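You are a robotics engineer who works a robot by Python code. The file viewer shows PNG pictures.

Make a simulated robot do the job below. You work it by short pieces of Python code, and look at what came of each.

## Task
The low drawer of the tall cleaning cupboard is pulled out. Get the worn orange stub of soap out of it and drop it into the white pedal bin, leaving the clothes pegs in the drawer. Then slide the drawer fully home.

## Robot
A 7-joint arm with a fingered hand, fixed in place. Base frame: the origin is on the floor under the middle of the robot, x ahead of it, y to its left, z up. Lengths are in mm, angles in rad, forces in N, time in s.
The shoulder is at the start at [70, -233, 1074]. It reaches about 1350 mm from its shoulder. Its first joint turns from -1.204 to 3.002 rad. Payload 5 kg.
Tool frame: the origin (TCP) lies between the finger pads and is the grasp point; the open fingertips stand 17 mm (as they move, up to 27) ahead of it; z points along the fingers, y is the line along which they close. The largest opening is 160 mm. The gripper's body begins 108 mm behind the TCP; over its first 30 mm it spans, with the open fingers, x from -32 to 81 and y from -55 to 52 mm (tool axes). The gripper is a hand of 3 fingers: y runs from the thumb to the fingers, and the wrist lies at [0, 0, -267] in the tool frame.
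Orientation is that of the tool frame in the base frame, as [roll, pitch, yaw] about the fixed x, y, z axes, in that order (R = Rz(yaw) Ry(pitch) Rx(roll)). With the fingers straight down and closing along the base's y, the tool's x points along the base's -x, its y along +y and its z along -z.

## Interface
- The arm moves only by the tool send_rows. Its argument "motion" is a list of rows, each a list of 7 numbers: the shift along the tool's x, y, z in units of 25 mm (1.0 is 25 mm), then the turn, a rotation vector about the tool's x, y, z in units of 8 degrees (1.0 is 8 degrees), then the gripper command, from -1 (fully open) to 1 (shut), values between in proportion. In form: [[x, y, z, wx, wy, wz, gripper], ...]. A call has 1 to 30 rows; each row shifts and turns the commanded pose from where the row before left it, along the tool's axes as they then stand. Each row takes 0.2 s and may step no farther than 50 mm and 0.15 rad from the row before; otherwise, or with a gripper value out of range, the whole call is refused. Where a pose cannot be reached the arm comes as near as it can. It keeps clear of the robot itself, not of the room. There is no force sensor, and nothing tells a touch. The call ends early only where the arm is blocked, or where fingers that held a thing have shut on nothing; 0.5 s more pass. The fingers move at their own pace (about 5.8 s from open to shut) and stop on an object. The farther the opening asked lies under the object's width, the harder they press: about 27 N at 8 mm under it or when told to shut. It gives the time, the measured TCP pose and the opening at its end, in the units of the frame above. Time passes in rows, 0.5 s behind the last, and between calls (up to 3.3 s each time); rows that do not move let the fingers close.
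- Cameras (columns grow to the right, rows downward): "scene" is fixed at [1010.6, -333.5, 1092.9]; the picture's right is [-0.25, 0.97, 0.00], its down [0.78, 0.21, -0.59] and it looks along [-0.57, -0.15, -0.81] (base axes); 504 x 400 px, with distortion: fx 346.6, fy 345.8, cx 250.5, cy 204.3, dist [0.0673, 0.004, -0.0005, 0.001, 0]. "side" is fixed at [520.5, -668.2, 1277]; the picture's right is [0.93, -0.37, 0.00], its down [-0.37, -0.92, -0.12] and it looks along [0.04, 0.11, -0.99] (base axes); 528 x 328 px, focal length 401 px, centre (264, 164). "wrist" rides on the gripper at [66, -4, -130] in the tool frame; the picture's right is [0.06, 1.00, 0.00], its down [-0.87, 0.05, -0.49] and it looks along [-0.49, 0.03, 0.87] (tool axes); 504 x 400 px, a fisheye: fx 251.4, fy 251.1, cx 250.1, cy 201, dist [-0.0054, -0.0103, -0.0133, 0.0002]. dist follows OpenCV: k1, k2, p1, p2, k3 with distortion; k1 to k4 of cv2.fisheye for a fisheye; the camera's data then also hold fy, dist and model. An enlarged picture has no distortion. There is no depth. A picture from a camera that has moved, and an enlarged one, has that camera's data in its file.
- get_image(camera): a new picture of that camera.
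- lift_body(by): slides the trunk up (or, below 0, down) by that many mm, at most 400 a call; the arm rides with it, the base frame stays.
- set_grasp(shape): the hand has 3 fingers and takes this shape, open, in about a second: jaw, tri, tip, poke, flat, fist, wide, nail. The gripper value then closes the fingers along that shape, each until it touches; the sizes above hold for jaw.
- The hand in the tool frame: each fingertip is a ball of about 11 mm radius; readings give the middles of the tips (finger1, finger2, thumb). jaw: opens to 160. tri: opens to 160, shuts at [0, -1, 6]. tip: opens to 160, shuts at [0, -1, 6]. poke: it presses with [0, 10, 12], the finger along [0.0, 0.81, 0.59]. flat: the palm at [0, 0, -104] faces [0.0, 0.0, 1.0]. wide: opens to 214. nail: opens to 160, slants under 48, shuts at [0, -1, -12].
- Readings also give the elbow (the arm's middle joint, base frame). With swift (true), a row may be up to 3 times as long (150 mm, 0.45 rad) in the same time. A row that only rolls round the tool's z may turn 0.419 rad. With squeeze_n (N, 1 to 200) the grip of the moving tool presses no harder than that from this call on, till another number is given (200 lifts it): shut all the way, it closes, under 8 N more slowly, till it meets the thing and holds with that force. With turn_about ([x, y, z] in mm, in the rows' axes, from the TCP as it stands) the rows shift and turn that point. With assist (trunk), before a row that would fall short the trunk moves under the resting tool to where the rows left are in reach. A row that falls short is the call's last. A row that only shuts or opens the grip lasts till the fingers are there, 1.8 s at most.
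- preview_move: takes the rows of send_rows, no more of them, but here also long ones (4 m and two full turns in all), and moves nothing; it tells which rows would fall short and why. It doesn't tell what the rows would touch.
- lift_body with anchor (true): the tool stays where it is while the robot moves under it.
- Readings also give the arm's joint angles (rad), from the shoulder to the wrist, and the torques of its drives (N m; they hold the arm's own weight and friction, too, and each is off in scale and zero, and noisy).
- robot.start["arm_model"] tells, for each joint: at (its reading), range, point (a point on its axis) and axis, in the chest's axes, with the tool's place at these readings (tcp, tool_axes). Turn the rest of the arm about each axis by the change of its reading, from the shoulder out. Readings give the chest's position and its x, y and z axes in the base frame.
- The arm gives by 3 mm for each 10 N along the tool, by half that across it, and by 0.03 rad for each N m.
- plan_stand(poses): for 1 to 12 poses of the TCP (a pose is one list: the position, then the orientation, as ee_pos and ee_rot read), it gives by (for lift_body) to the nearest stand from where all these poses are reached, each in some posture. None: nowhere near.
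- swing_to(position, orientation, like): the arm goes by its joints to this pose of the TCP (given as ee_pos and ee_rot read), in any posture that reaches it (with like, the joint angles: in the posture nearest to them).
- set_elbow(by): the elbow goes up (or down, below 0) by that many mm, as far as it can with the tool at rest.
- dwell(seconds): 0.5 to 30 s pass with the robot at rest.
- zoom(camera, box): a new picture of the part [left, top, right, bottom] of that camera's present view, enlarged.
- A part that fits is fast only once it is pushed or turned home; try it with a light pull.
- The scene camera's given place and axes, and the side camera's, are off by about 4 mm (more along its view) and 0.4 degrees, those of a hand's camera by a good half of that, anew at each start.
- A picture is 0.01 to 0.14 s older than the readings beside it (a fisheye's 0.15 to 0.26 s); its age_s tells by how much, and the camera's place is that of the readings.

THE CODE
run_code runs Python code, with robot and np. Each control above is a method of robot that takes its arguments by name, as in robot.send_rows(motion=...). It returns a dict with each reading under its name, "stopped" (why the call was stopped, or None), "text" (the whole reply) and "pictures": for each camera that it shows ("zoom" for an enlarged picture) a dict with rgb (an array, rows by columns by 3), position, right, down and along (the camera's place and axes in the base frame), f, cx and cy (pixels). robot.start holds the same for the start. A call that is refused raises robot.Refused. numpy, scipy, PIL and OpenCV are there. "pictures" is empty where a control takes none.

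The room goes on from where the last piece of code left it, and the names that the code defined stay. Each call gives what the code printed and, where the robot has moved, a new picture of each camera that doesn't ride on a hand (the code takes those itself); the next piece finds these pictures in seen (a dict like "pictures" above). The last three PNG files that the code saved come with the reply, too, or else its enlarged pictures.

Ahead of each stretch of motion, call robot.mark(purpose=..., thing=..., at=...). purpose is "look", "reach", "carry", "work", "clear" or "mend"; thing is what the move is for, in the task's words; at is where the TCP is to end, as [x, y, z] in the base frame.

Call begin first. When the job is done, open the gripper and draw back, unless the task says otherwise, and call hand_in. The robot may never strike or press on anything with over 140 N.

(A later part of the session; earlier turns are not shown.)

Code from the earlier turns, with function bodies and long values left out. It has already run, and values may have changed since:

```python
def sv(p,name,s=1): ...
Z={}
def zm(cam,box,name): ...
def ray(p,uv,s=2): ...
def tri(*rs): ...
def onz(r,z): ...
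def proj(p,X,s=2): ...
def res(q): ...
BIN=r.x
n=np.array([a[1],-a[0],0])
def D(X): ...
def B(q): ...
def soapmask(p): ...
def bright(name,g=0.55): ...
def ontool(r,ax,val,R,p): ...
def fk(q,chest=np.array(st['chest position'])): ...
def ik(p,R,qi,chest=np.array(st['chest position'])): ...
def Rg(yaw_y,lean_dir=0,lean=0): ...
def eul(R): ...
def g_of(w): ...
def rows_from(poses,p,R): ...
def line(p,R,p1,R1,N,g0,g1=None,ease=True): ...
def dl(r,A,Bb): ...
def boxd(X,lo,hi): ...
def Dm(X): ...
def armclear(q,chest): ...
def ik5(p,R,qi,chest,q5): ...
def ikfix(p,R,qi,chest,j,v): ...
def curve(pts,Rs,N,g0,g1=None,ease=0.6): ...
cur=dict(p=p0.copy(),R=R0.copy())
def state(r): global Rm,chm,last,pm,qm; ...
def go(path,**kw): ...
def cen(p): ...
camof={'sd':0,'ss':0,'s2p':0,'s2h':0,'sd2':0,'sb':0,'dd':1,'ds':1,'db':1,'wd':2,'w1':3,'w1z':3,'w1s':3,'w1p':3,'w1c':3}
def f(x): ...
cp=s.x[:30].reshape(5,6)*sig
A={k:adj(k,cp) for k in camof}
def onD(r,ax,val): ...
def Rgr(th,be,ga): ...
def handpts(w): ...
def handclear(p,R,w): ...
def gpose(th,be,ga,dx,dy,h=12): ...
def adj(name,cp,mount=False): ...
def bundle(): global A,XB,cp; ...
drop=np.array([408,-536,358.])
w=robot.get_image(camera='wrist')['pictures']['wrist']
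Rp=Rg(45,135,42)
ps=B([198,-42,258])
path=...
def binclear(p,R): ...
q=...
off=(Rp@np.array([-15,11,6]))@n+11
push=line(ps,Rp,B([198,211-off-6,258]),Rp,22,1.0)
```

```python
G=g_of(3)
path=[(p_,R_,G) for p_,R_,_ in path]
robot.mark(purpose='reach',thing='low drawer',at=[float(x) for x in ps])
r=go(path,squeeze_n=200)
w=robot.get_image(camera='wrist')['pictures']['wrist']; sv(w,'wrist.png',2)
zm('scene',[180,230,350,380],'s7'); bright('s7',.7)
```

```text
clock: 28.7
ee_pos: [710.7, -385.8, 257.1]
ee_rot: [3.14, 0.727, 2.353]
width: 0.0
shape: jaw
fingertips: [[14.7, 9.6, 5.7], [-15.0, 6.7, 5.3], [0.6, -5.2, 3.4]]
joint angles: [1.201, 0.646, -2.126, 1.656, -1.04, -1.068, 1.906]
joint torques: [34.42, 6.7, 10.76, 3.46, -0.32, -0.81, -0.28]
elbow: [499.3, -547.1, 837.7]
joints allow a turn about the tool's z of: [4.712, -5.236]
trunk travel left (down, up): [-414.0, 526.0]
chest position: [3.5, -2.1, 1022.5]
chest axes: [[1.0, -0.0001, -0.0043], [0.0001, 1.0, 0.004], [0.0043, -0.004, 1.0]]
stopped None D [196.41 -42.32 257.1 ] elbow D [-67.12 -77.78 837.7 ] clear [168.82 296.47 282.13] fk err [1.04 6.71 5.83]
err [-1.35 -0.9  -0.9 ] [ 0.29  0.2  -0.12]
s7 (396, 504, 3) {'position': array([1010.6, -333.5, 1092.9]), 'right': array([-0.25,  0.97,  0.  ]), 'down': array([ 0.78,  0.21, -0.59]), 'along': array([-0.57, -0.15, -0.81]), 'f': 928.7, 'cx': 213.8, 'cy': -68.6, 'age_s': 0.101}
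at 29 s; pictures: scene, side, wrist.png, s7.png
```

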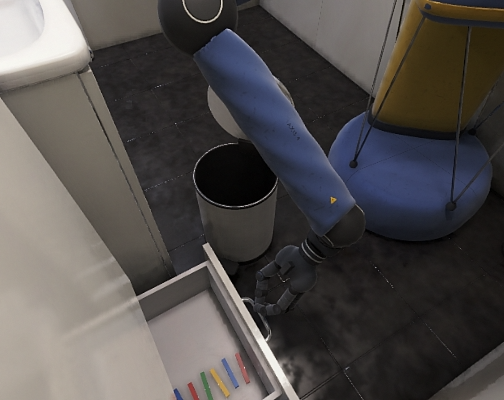

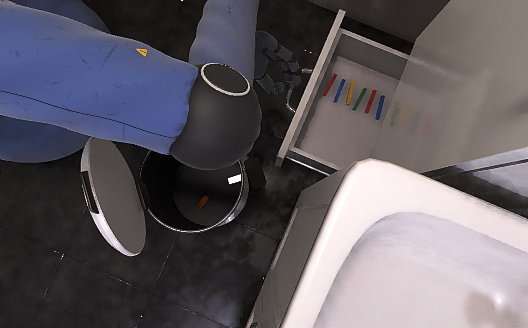

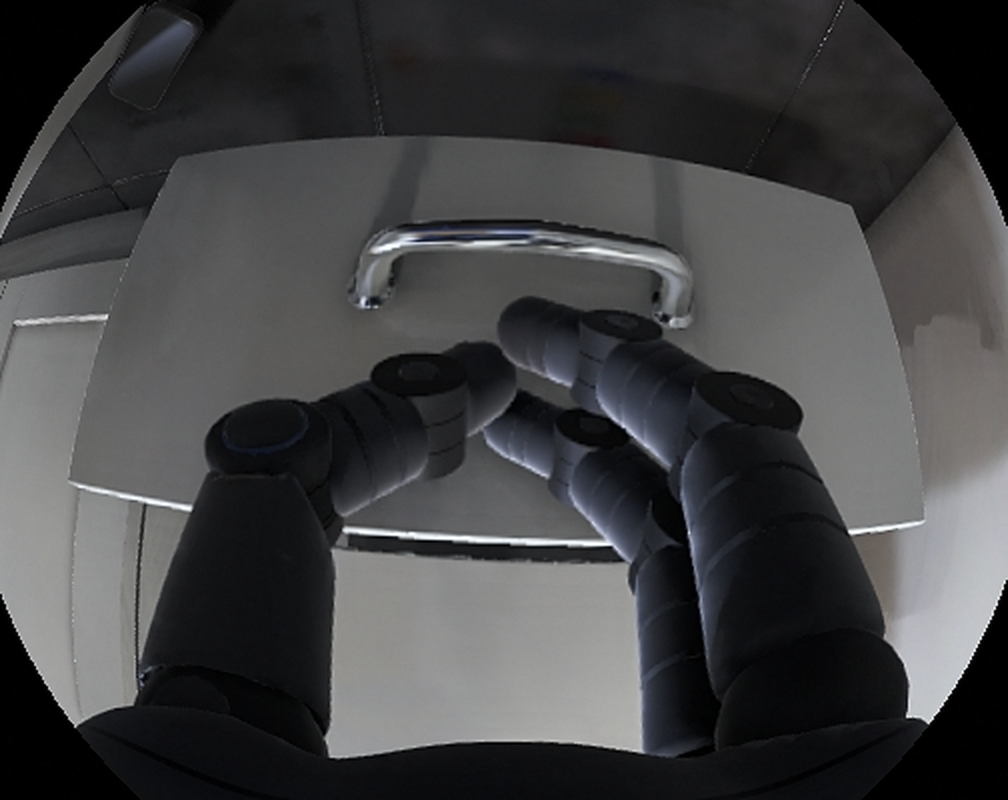

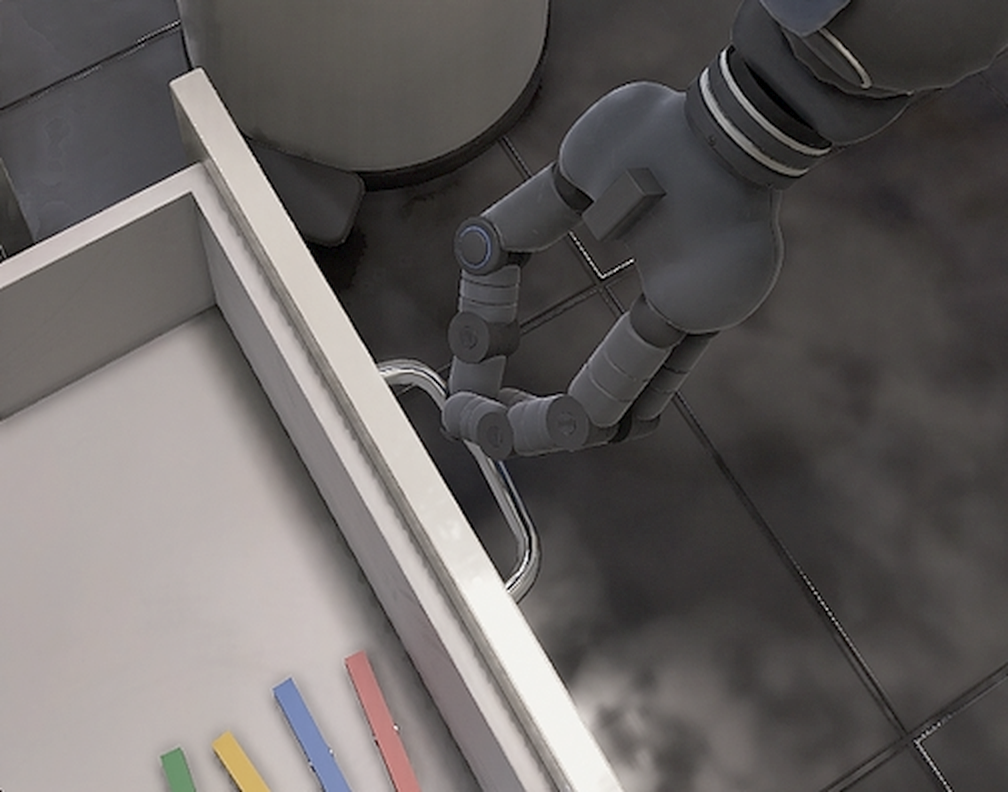

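```python
pe=B([198,211-off-5,258])
robot.mark(purpose='work',thing='low drawer',at=[float(x) for x in B([198,211-off,258])])
r=go(curve([cur['p'],pe],[Rp,Rp],24,G,ease=0.75))
w=robot.get_image(camera='wrist')['pictures']['wrist']; sv(w,'wrist.png',2); Z['w8']=w
zm('scene',[90,250,240,400],'s8'); bright('s8',.7)
zm('side',[330,20,450,170],'d8'); bright('d8',.7)
```

```text
clock: 33.9
ee_pos: [867.0, -540.7, 258.0]
ee_rot: [3.139, 0.726, 2.354]
width: 0.0
shape: jaw
fingertips: [[14.7, 9.6, 5.7], [-15.0, 6.7, 5.3], [0.6, -5.2, 3.4]]
joint angles: [1.244, 0.726, -2.129, 1.306, -0.616, -0.775, 1.353]
joint torques: [37.19, 8.69, 11.08, -0.29, 0.83, -0.95, -0.23]
elbow: [482.0, -579.8, 864.5]
joints allow a turn about the tool's z of: [4.887, -4.712]
trunk travel left (down, up): [-414.0, 526.0]
chest position: [4.6, -5.5, 1023.9]
chest axes: [[1.0, 0.0, -0.0046], [0.0, 1.0, 0.0047], [0.0046, -0.0047, 1.0]]
stopped None D [197.37 177.74 258.  ] elbow D [-102.48  -66.89  864.5 ] clear [136.41 172.69 307.17] fk err [1.4  1.01 6.7 ]
err [-1.93  1.04  0.  ] [ 0.36  0.21 -0.03]
s8 (396, 504, 3) {'position': array([1010.6, -333.5, 1092.9]), 'right': array([-0.25,  0.97,  0.  ]), 'down': array([ 0.78,  0.21, -0.59]), 'along': array([-0.57, -0.15, -0.81]), 'f': 932.2, 'cx': 478.8, 'cy': -121.6, 'age_s': 0.08}
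d8 (328, 528, 3) {'position': array([ 520.5, -668.2, 1277. ]), 'right': array([ 0.93, -0.37,  0.  ]), 'down': array([-0.37, -0.92, -0.12]), 'along': array([ 0.04,  0.11, -0.99]), 'f': 876.2, 'cx': -11.5, 'cy': 314.9, 'age_s': 0.099}
at 34 s; pictures: scene, side, wrist.png, s8.png, d8.png
```

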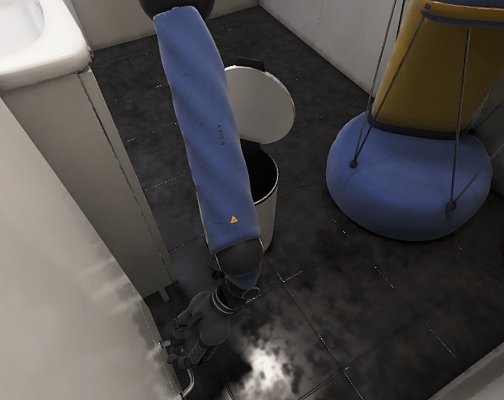

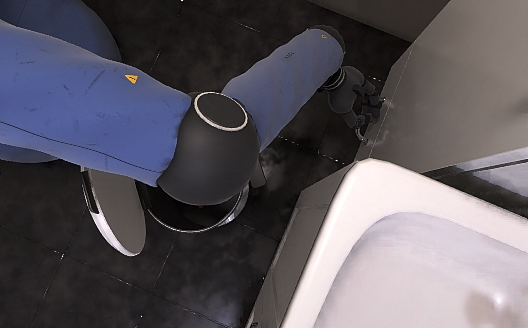

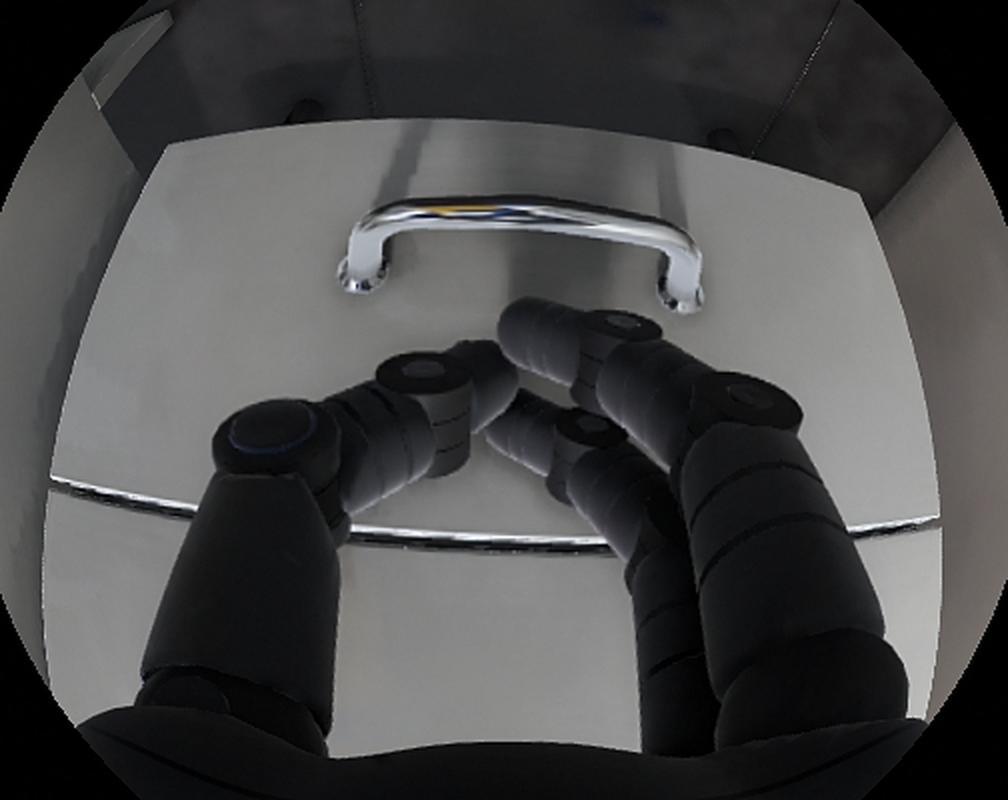

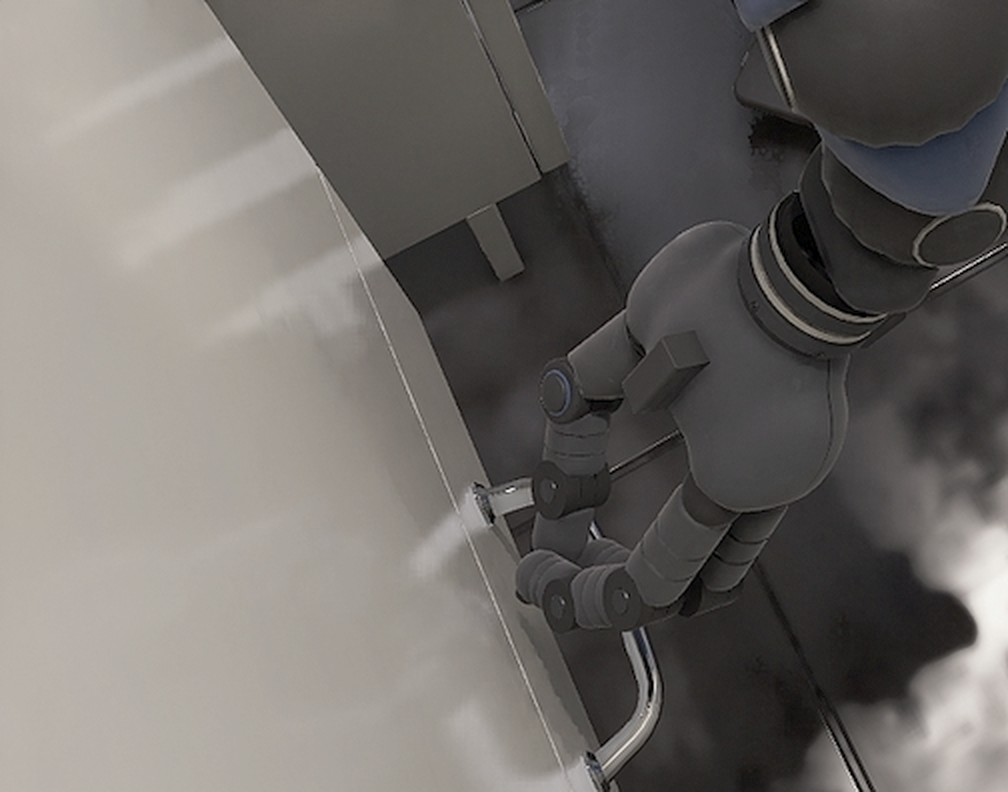

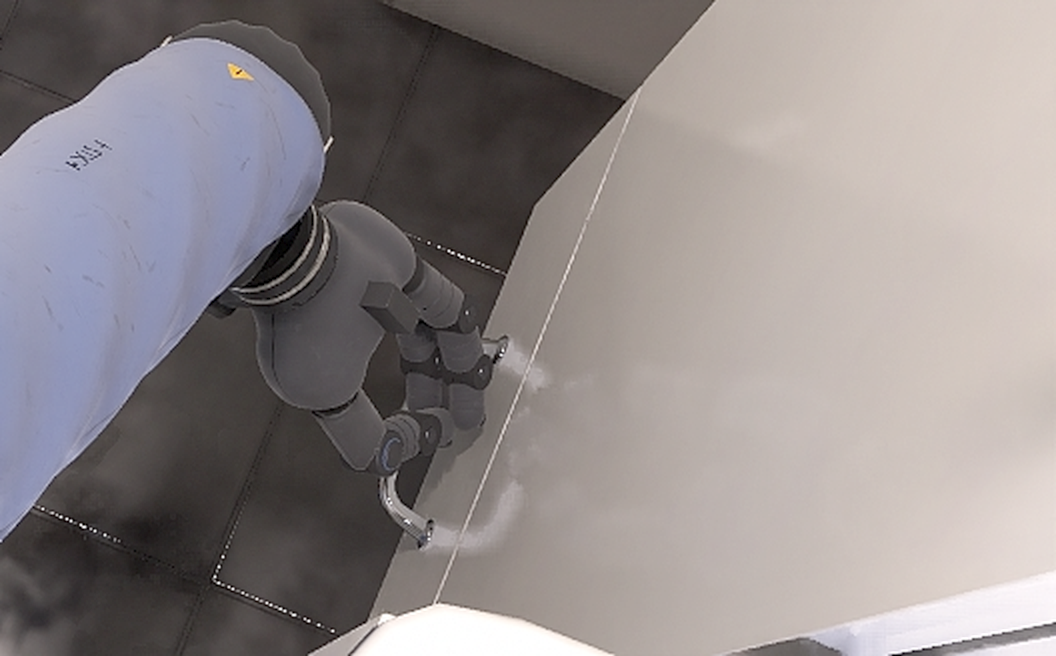

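```python
camof.update({'s8':0,'d8':1,'w8':4,'s9':0,'d9':1,'w9':4})
zm('scene',[115,270,165,340],'s9'); zm('side',[380,25,430,80],'d9'); bright('d9',.8)
zm('wrist',[440,235,490,285],'w9')
for c,uv,av in (('s8',(419,313),-1),('d8',(534,205),416),('s8',(321,168),-1),('d8',(637,93),416)): print(c,onD(ray(adj(c,cp),uv),0,av))
w8=adj('w8',cp,True)
print('bottom L',D(tri(ray(adj('s8',cp),(419,313)),ray(w8,(168,144)))[0]))
print('bottom R',D(tri(ray(adj('d8',cp),(534,205)),ray(w8,(860,192)))[0]))
print('top L',D(tri(ray(adj('s8',cp),(321,168)),ray(w8,(50,476)))[0]))
print('top R',D(tri(ray(adj('d8',cp),(637,93)),ray(w8,(940,516)))[0]))
```

```text
s9 (396, 504, 3) {'position': array([1010.6, -333.5, 1092.9]), 'right': array([-0.25,  0.97,  0.  ]), 'down': array([ 0.78,  0.21, -0.59]), 'along': array([-0.57, -0.15, -0.81]), 'f': 1983.0, 'cx': 876.8, 'cy': -372.6, 'age_s': 0.08}
d9 (328, 528, 3) {'position': array([ 520.5, -668.2, 1277. ]), 'right': array([ 0.93, -0.37,  0.  ]), 'down': array([-0.37, -0.92, -0.12]), 'along': array([ 0.04,  0.11, -0.99]), 'f': 2389.6, 'cx': -576.9, 'cy': 828.9, 'age_s': 0.099}
w9 (504, 504, 3) {'position': array([ 769.5, -445.9,  311.6]), 'right': array([ 0.67,  0.74, -0.04]), 'down': array([ 0.26, -0.19,  0.95]), 'along': array([ 0.69, -0.65, -0.32]), 'f': 745.5, 'cx': -718.8, 'cy': -26.8, 'age_s': 0.234}
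s8 [ -1.   211.16 100.91]
d8 [416.   210.24 102.18]
s8 [ -1.   211.14 293.85]
d8 [416.   211.97 289.28]
bottom L [ -1.51 210.59 101.78]
bottom R [416.8  210.01 101.46]
top L [  0.4  209.78 298.25]
top R [412.54 208.87 297.9 ]
at 34 s; pictures: s9.png, d9.png, w9.png
```

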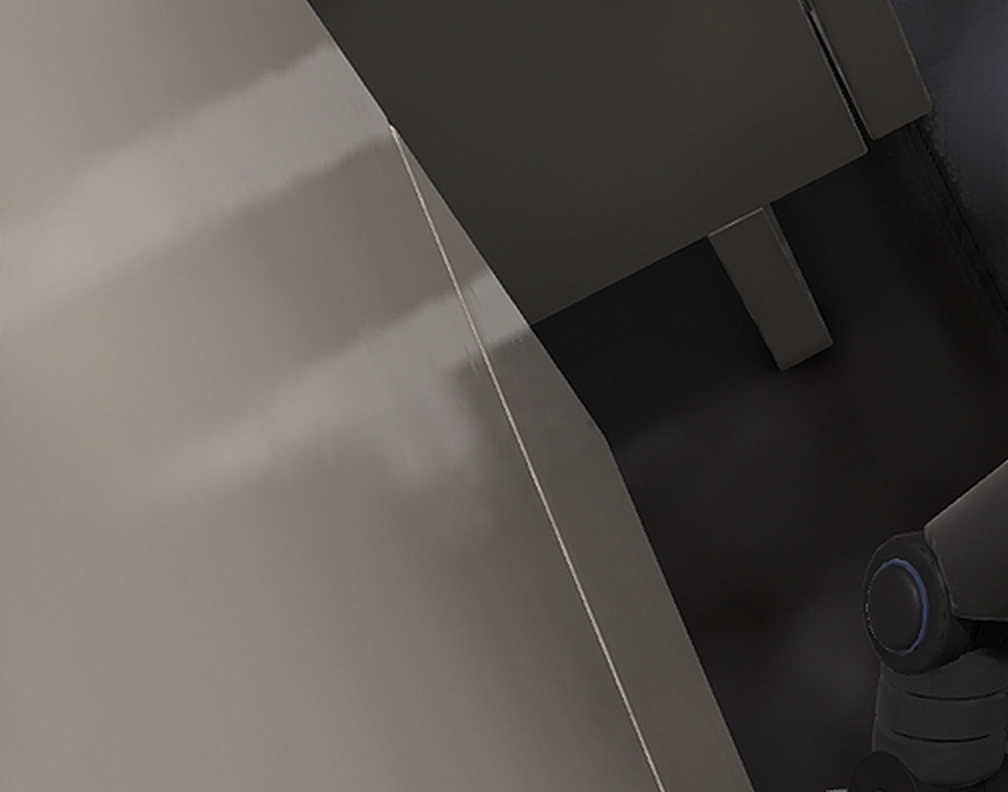

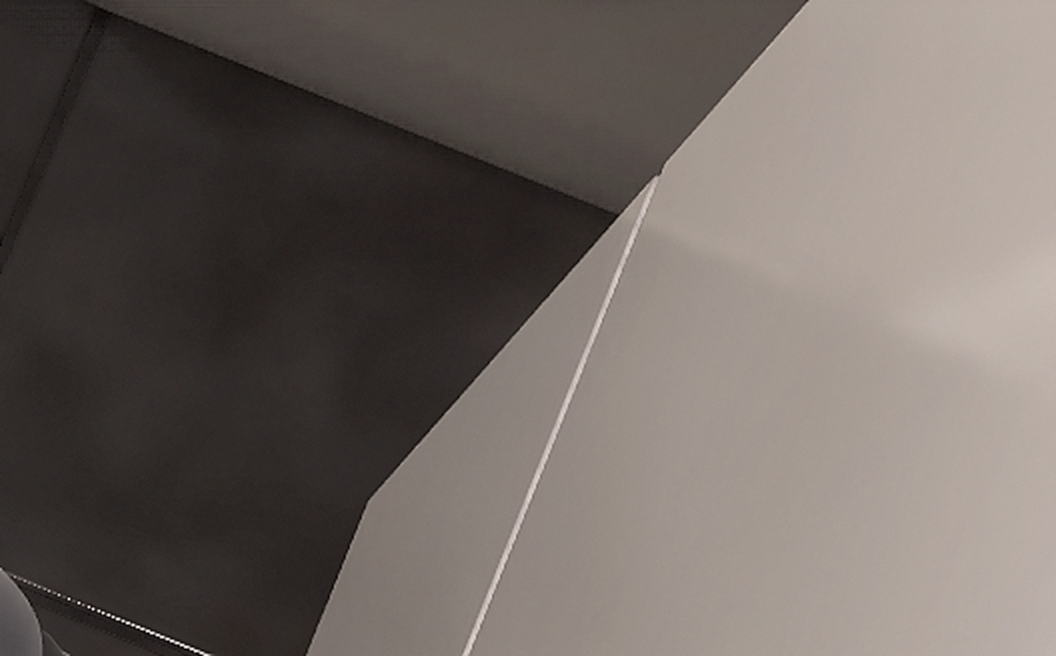

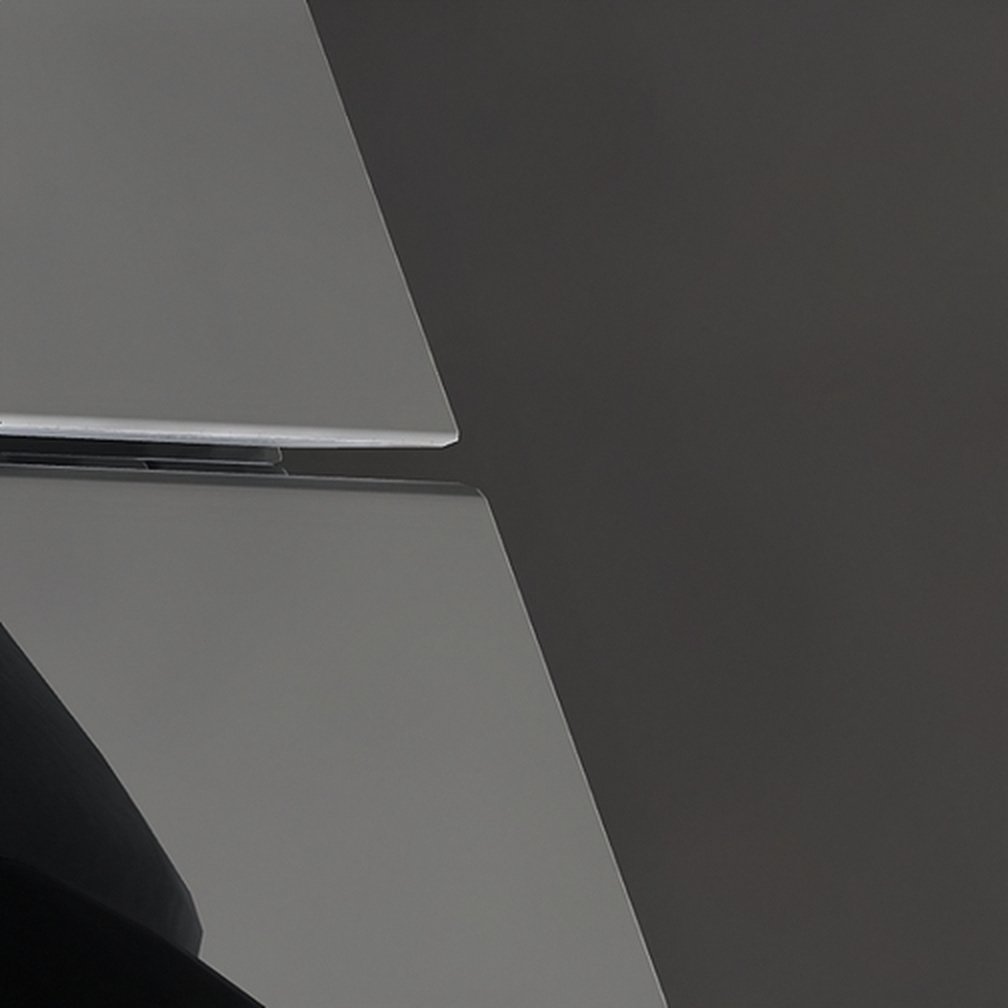

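```python
pb=B([198,50,350])
path=curve([cur['p'],B([198,140,272]),pb],[Rp,Rp,Rg(45,135,35)],14,-1.0)
q=qm.copy()
for pp,RR,g in path[::3]+path[-1:]:
    q,e=ikfix(pp+[0,0,6],RR,q,chm,2,-2.1); assert armclear(q,chm).min()>90
robot.mark(purpose='clear',thing='low drawer',at=[float(x) for x in pb])
r=go(path)
zm('side',[380,25,430,80],'d10'); bright('d10',.8)
zm('scene',[90,250,240,400],'s10'); bright('s10',.7)
w=robot.get_image(camera='wrist')['pictures']['wrist']; sv(w,'wrist.png',2)
```

```text
clock: 37.5
ee_pos: [775.3, -448.2, 349.9]
ee_rot: [3.14, 0.611, 2.361]
width: 159.6
shape: jaw
fingertips: [[14.6, 89.6, 7.6], [-14.9, 90.1, 7.1], [0.4, -91.9, 5.2]]
joint angles: [1.326, 0.822, -2.016, 1.688, -0.997, -0.85, 1.628]
joint torques: [34.38, 5.35, 13.03, 1.99, 0.17, -0.69, -0.16]
elbow: [461.9, -621.5, 909.2]
joints allow a turn about the tool's z of: [5.061, -4.887]
trunk travel left (down, up): [-414.0, 526.0]
chest position: [4.2, -5.5, 1023.5]
chest axes: [[1.0, 0.0, -0.0042], [0.0, 1.0, 0.0047], [0.0042, -0.0047, 1.0]]
stopped None D [197.95  47.49 349.9 ] elbow D [-146.18  -51.62  909.2 ] clear [145.46 273.36 329.61] fk err [0.43 2.06 6.5 ]
err [-1.81  1.74 -0.1 ] [ 0.05 -0.06  0.33]
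d10 (328, 528, 3) {'position': array([ 520.5, -668.2, 1277. ]), 'right': array([ 0.93, -0.37,  0.  ]), 'down': array([-0.37, -0.92, -0.12]), 'along': array([ 0.04,  0.11, -0.99]), 'f': 2389.6, 'cx': -576.9, 'cy': 828.9, 'age_s': 0.071}
s10 (396, 504, 3) {'position': array([1010.6, -333.5, 1092.9]), 'right': array([-0.25,  0.97,  0.  ]), 'down': array([ 0.78,  0.21, -0.59]), 'along': array([-0.57, -0.15, -0.81]), 'f': 932.2, 'cx': 478.8, 'cy': -121.6, 'age_s': 0.118}
at 38 s; pictures: scene, side, d10.png, s10.png, wrist.png
```

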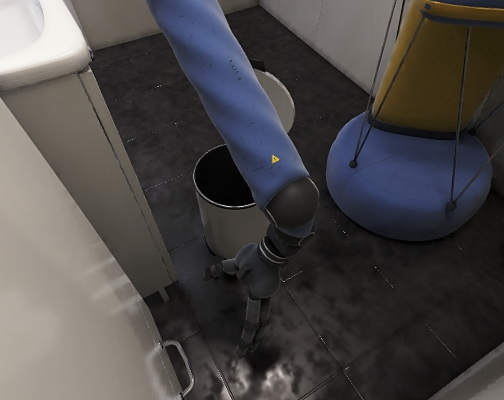

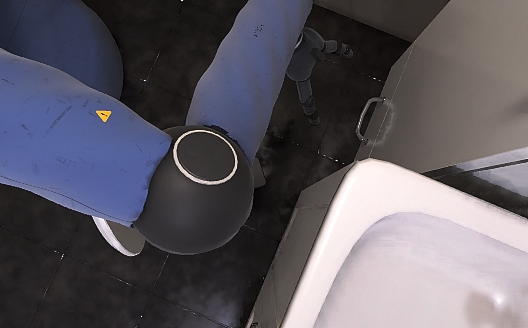

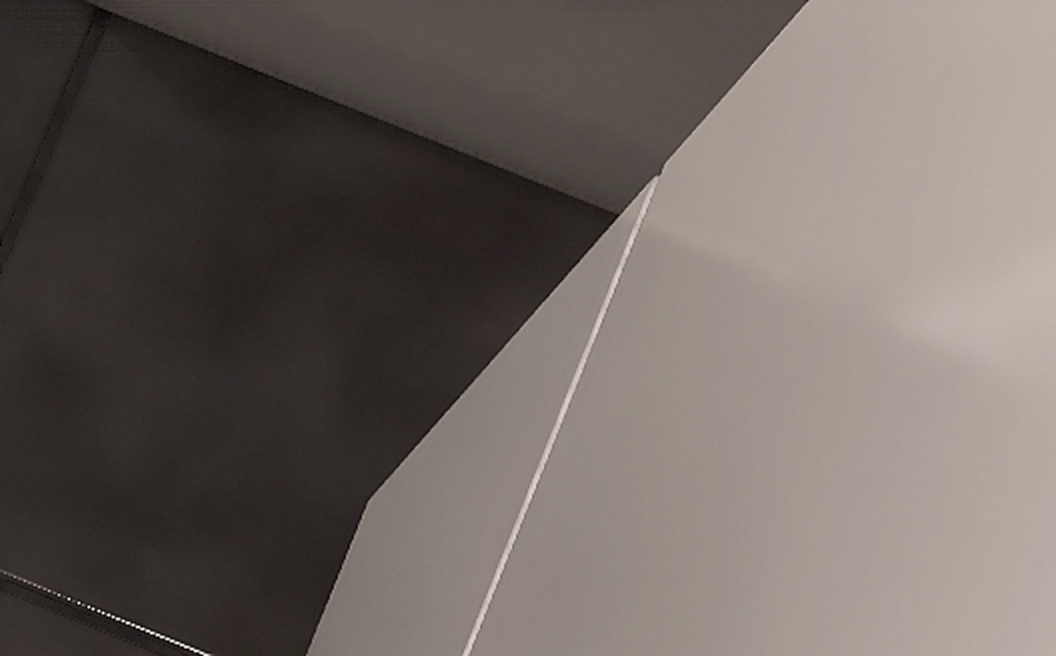

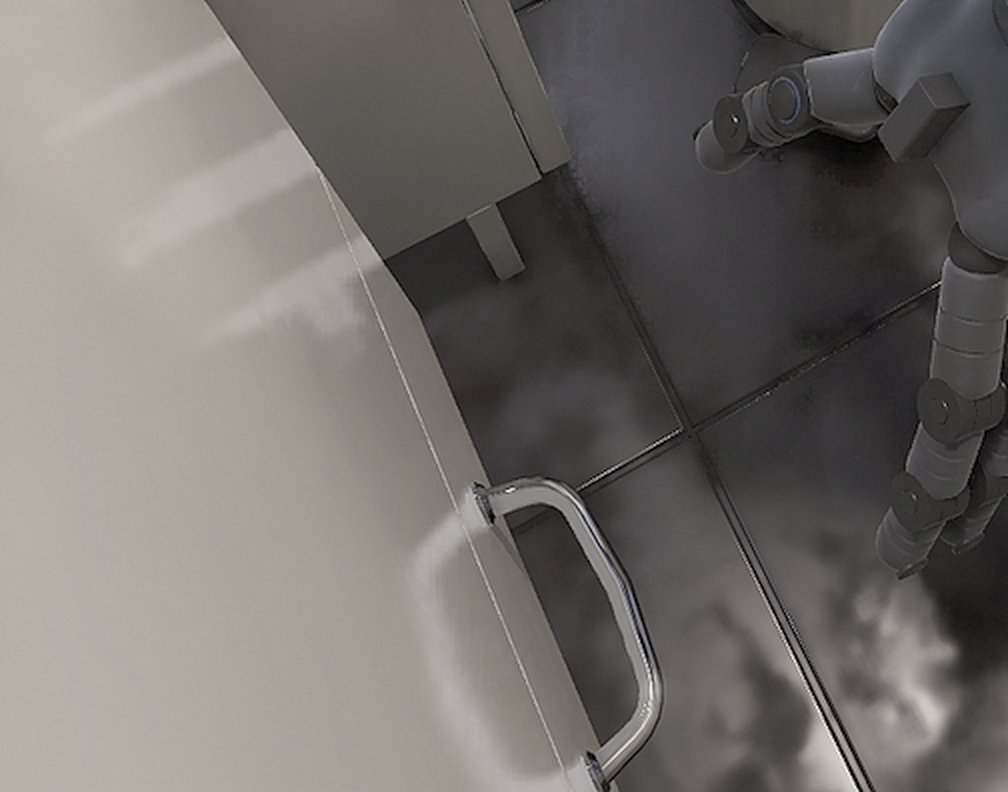

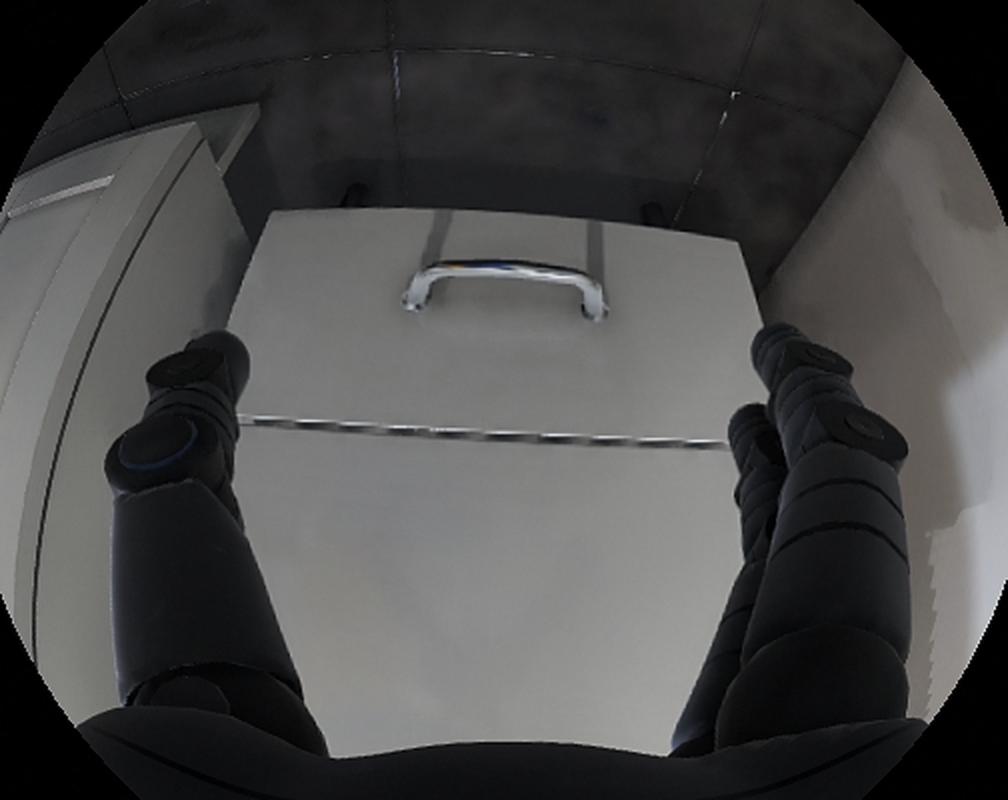

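Request:
hand_in()

```text
Handed in.
```

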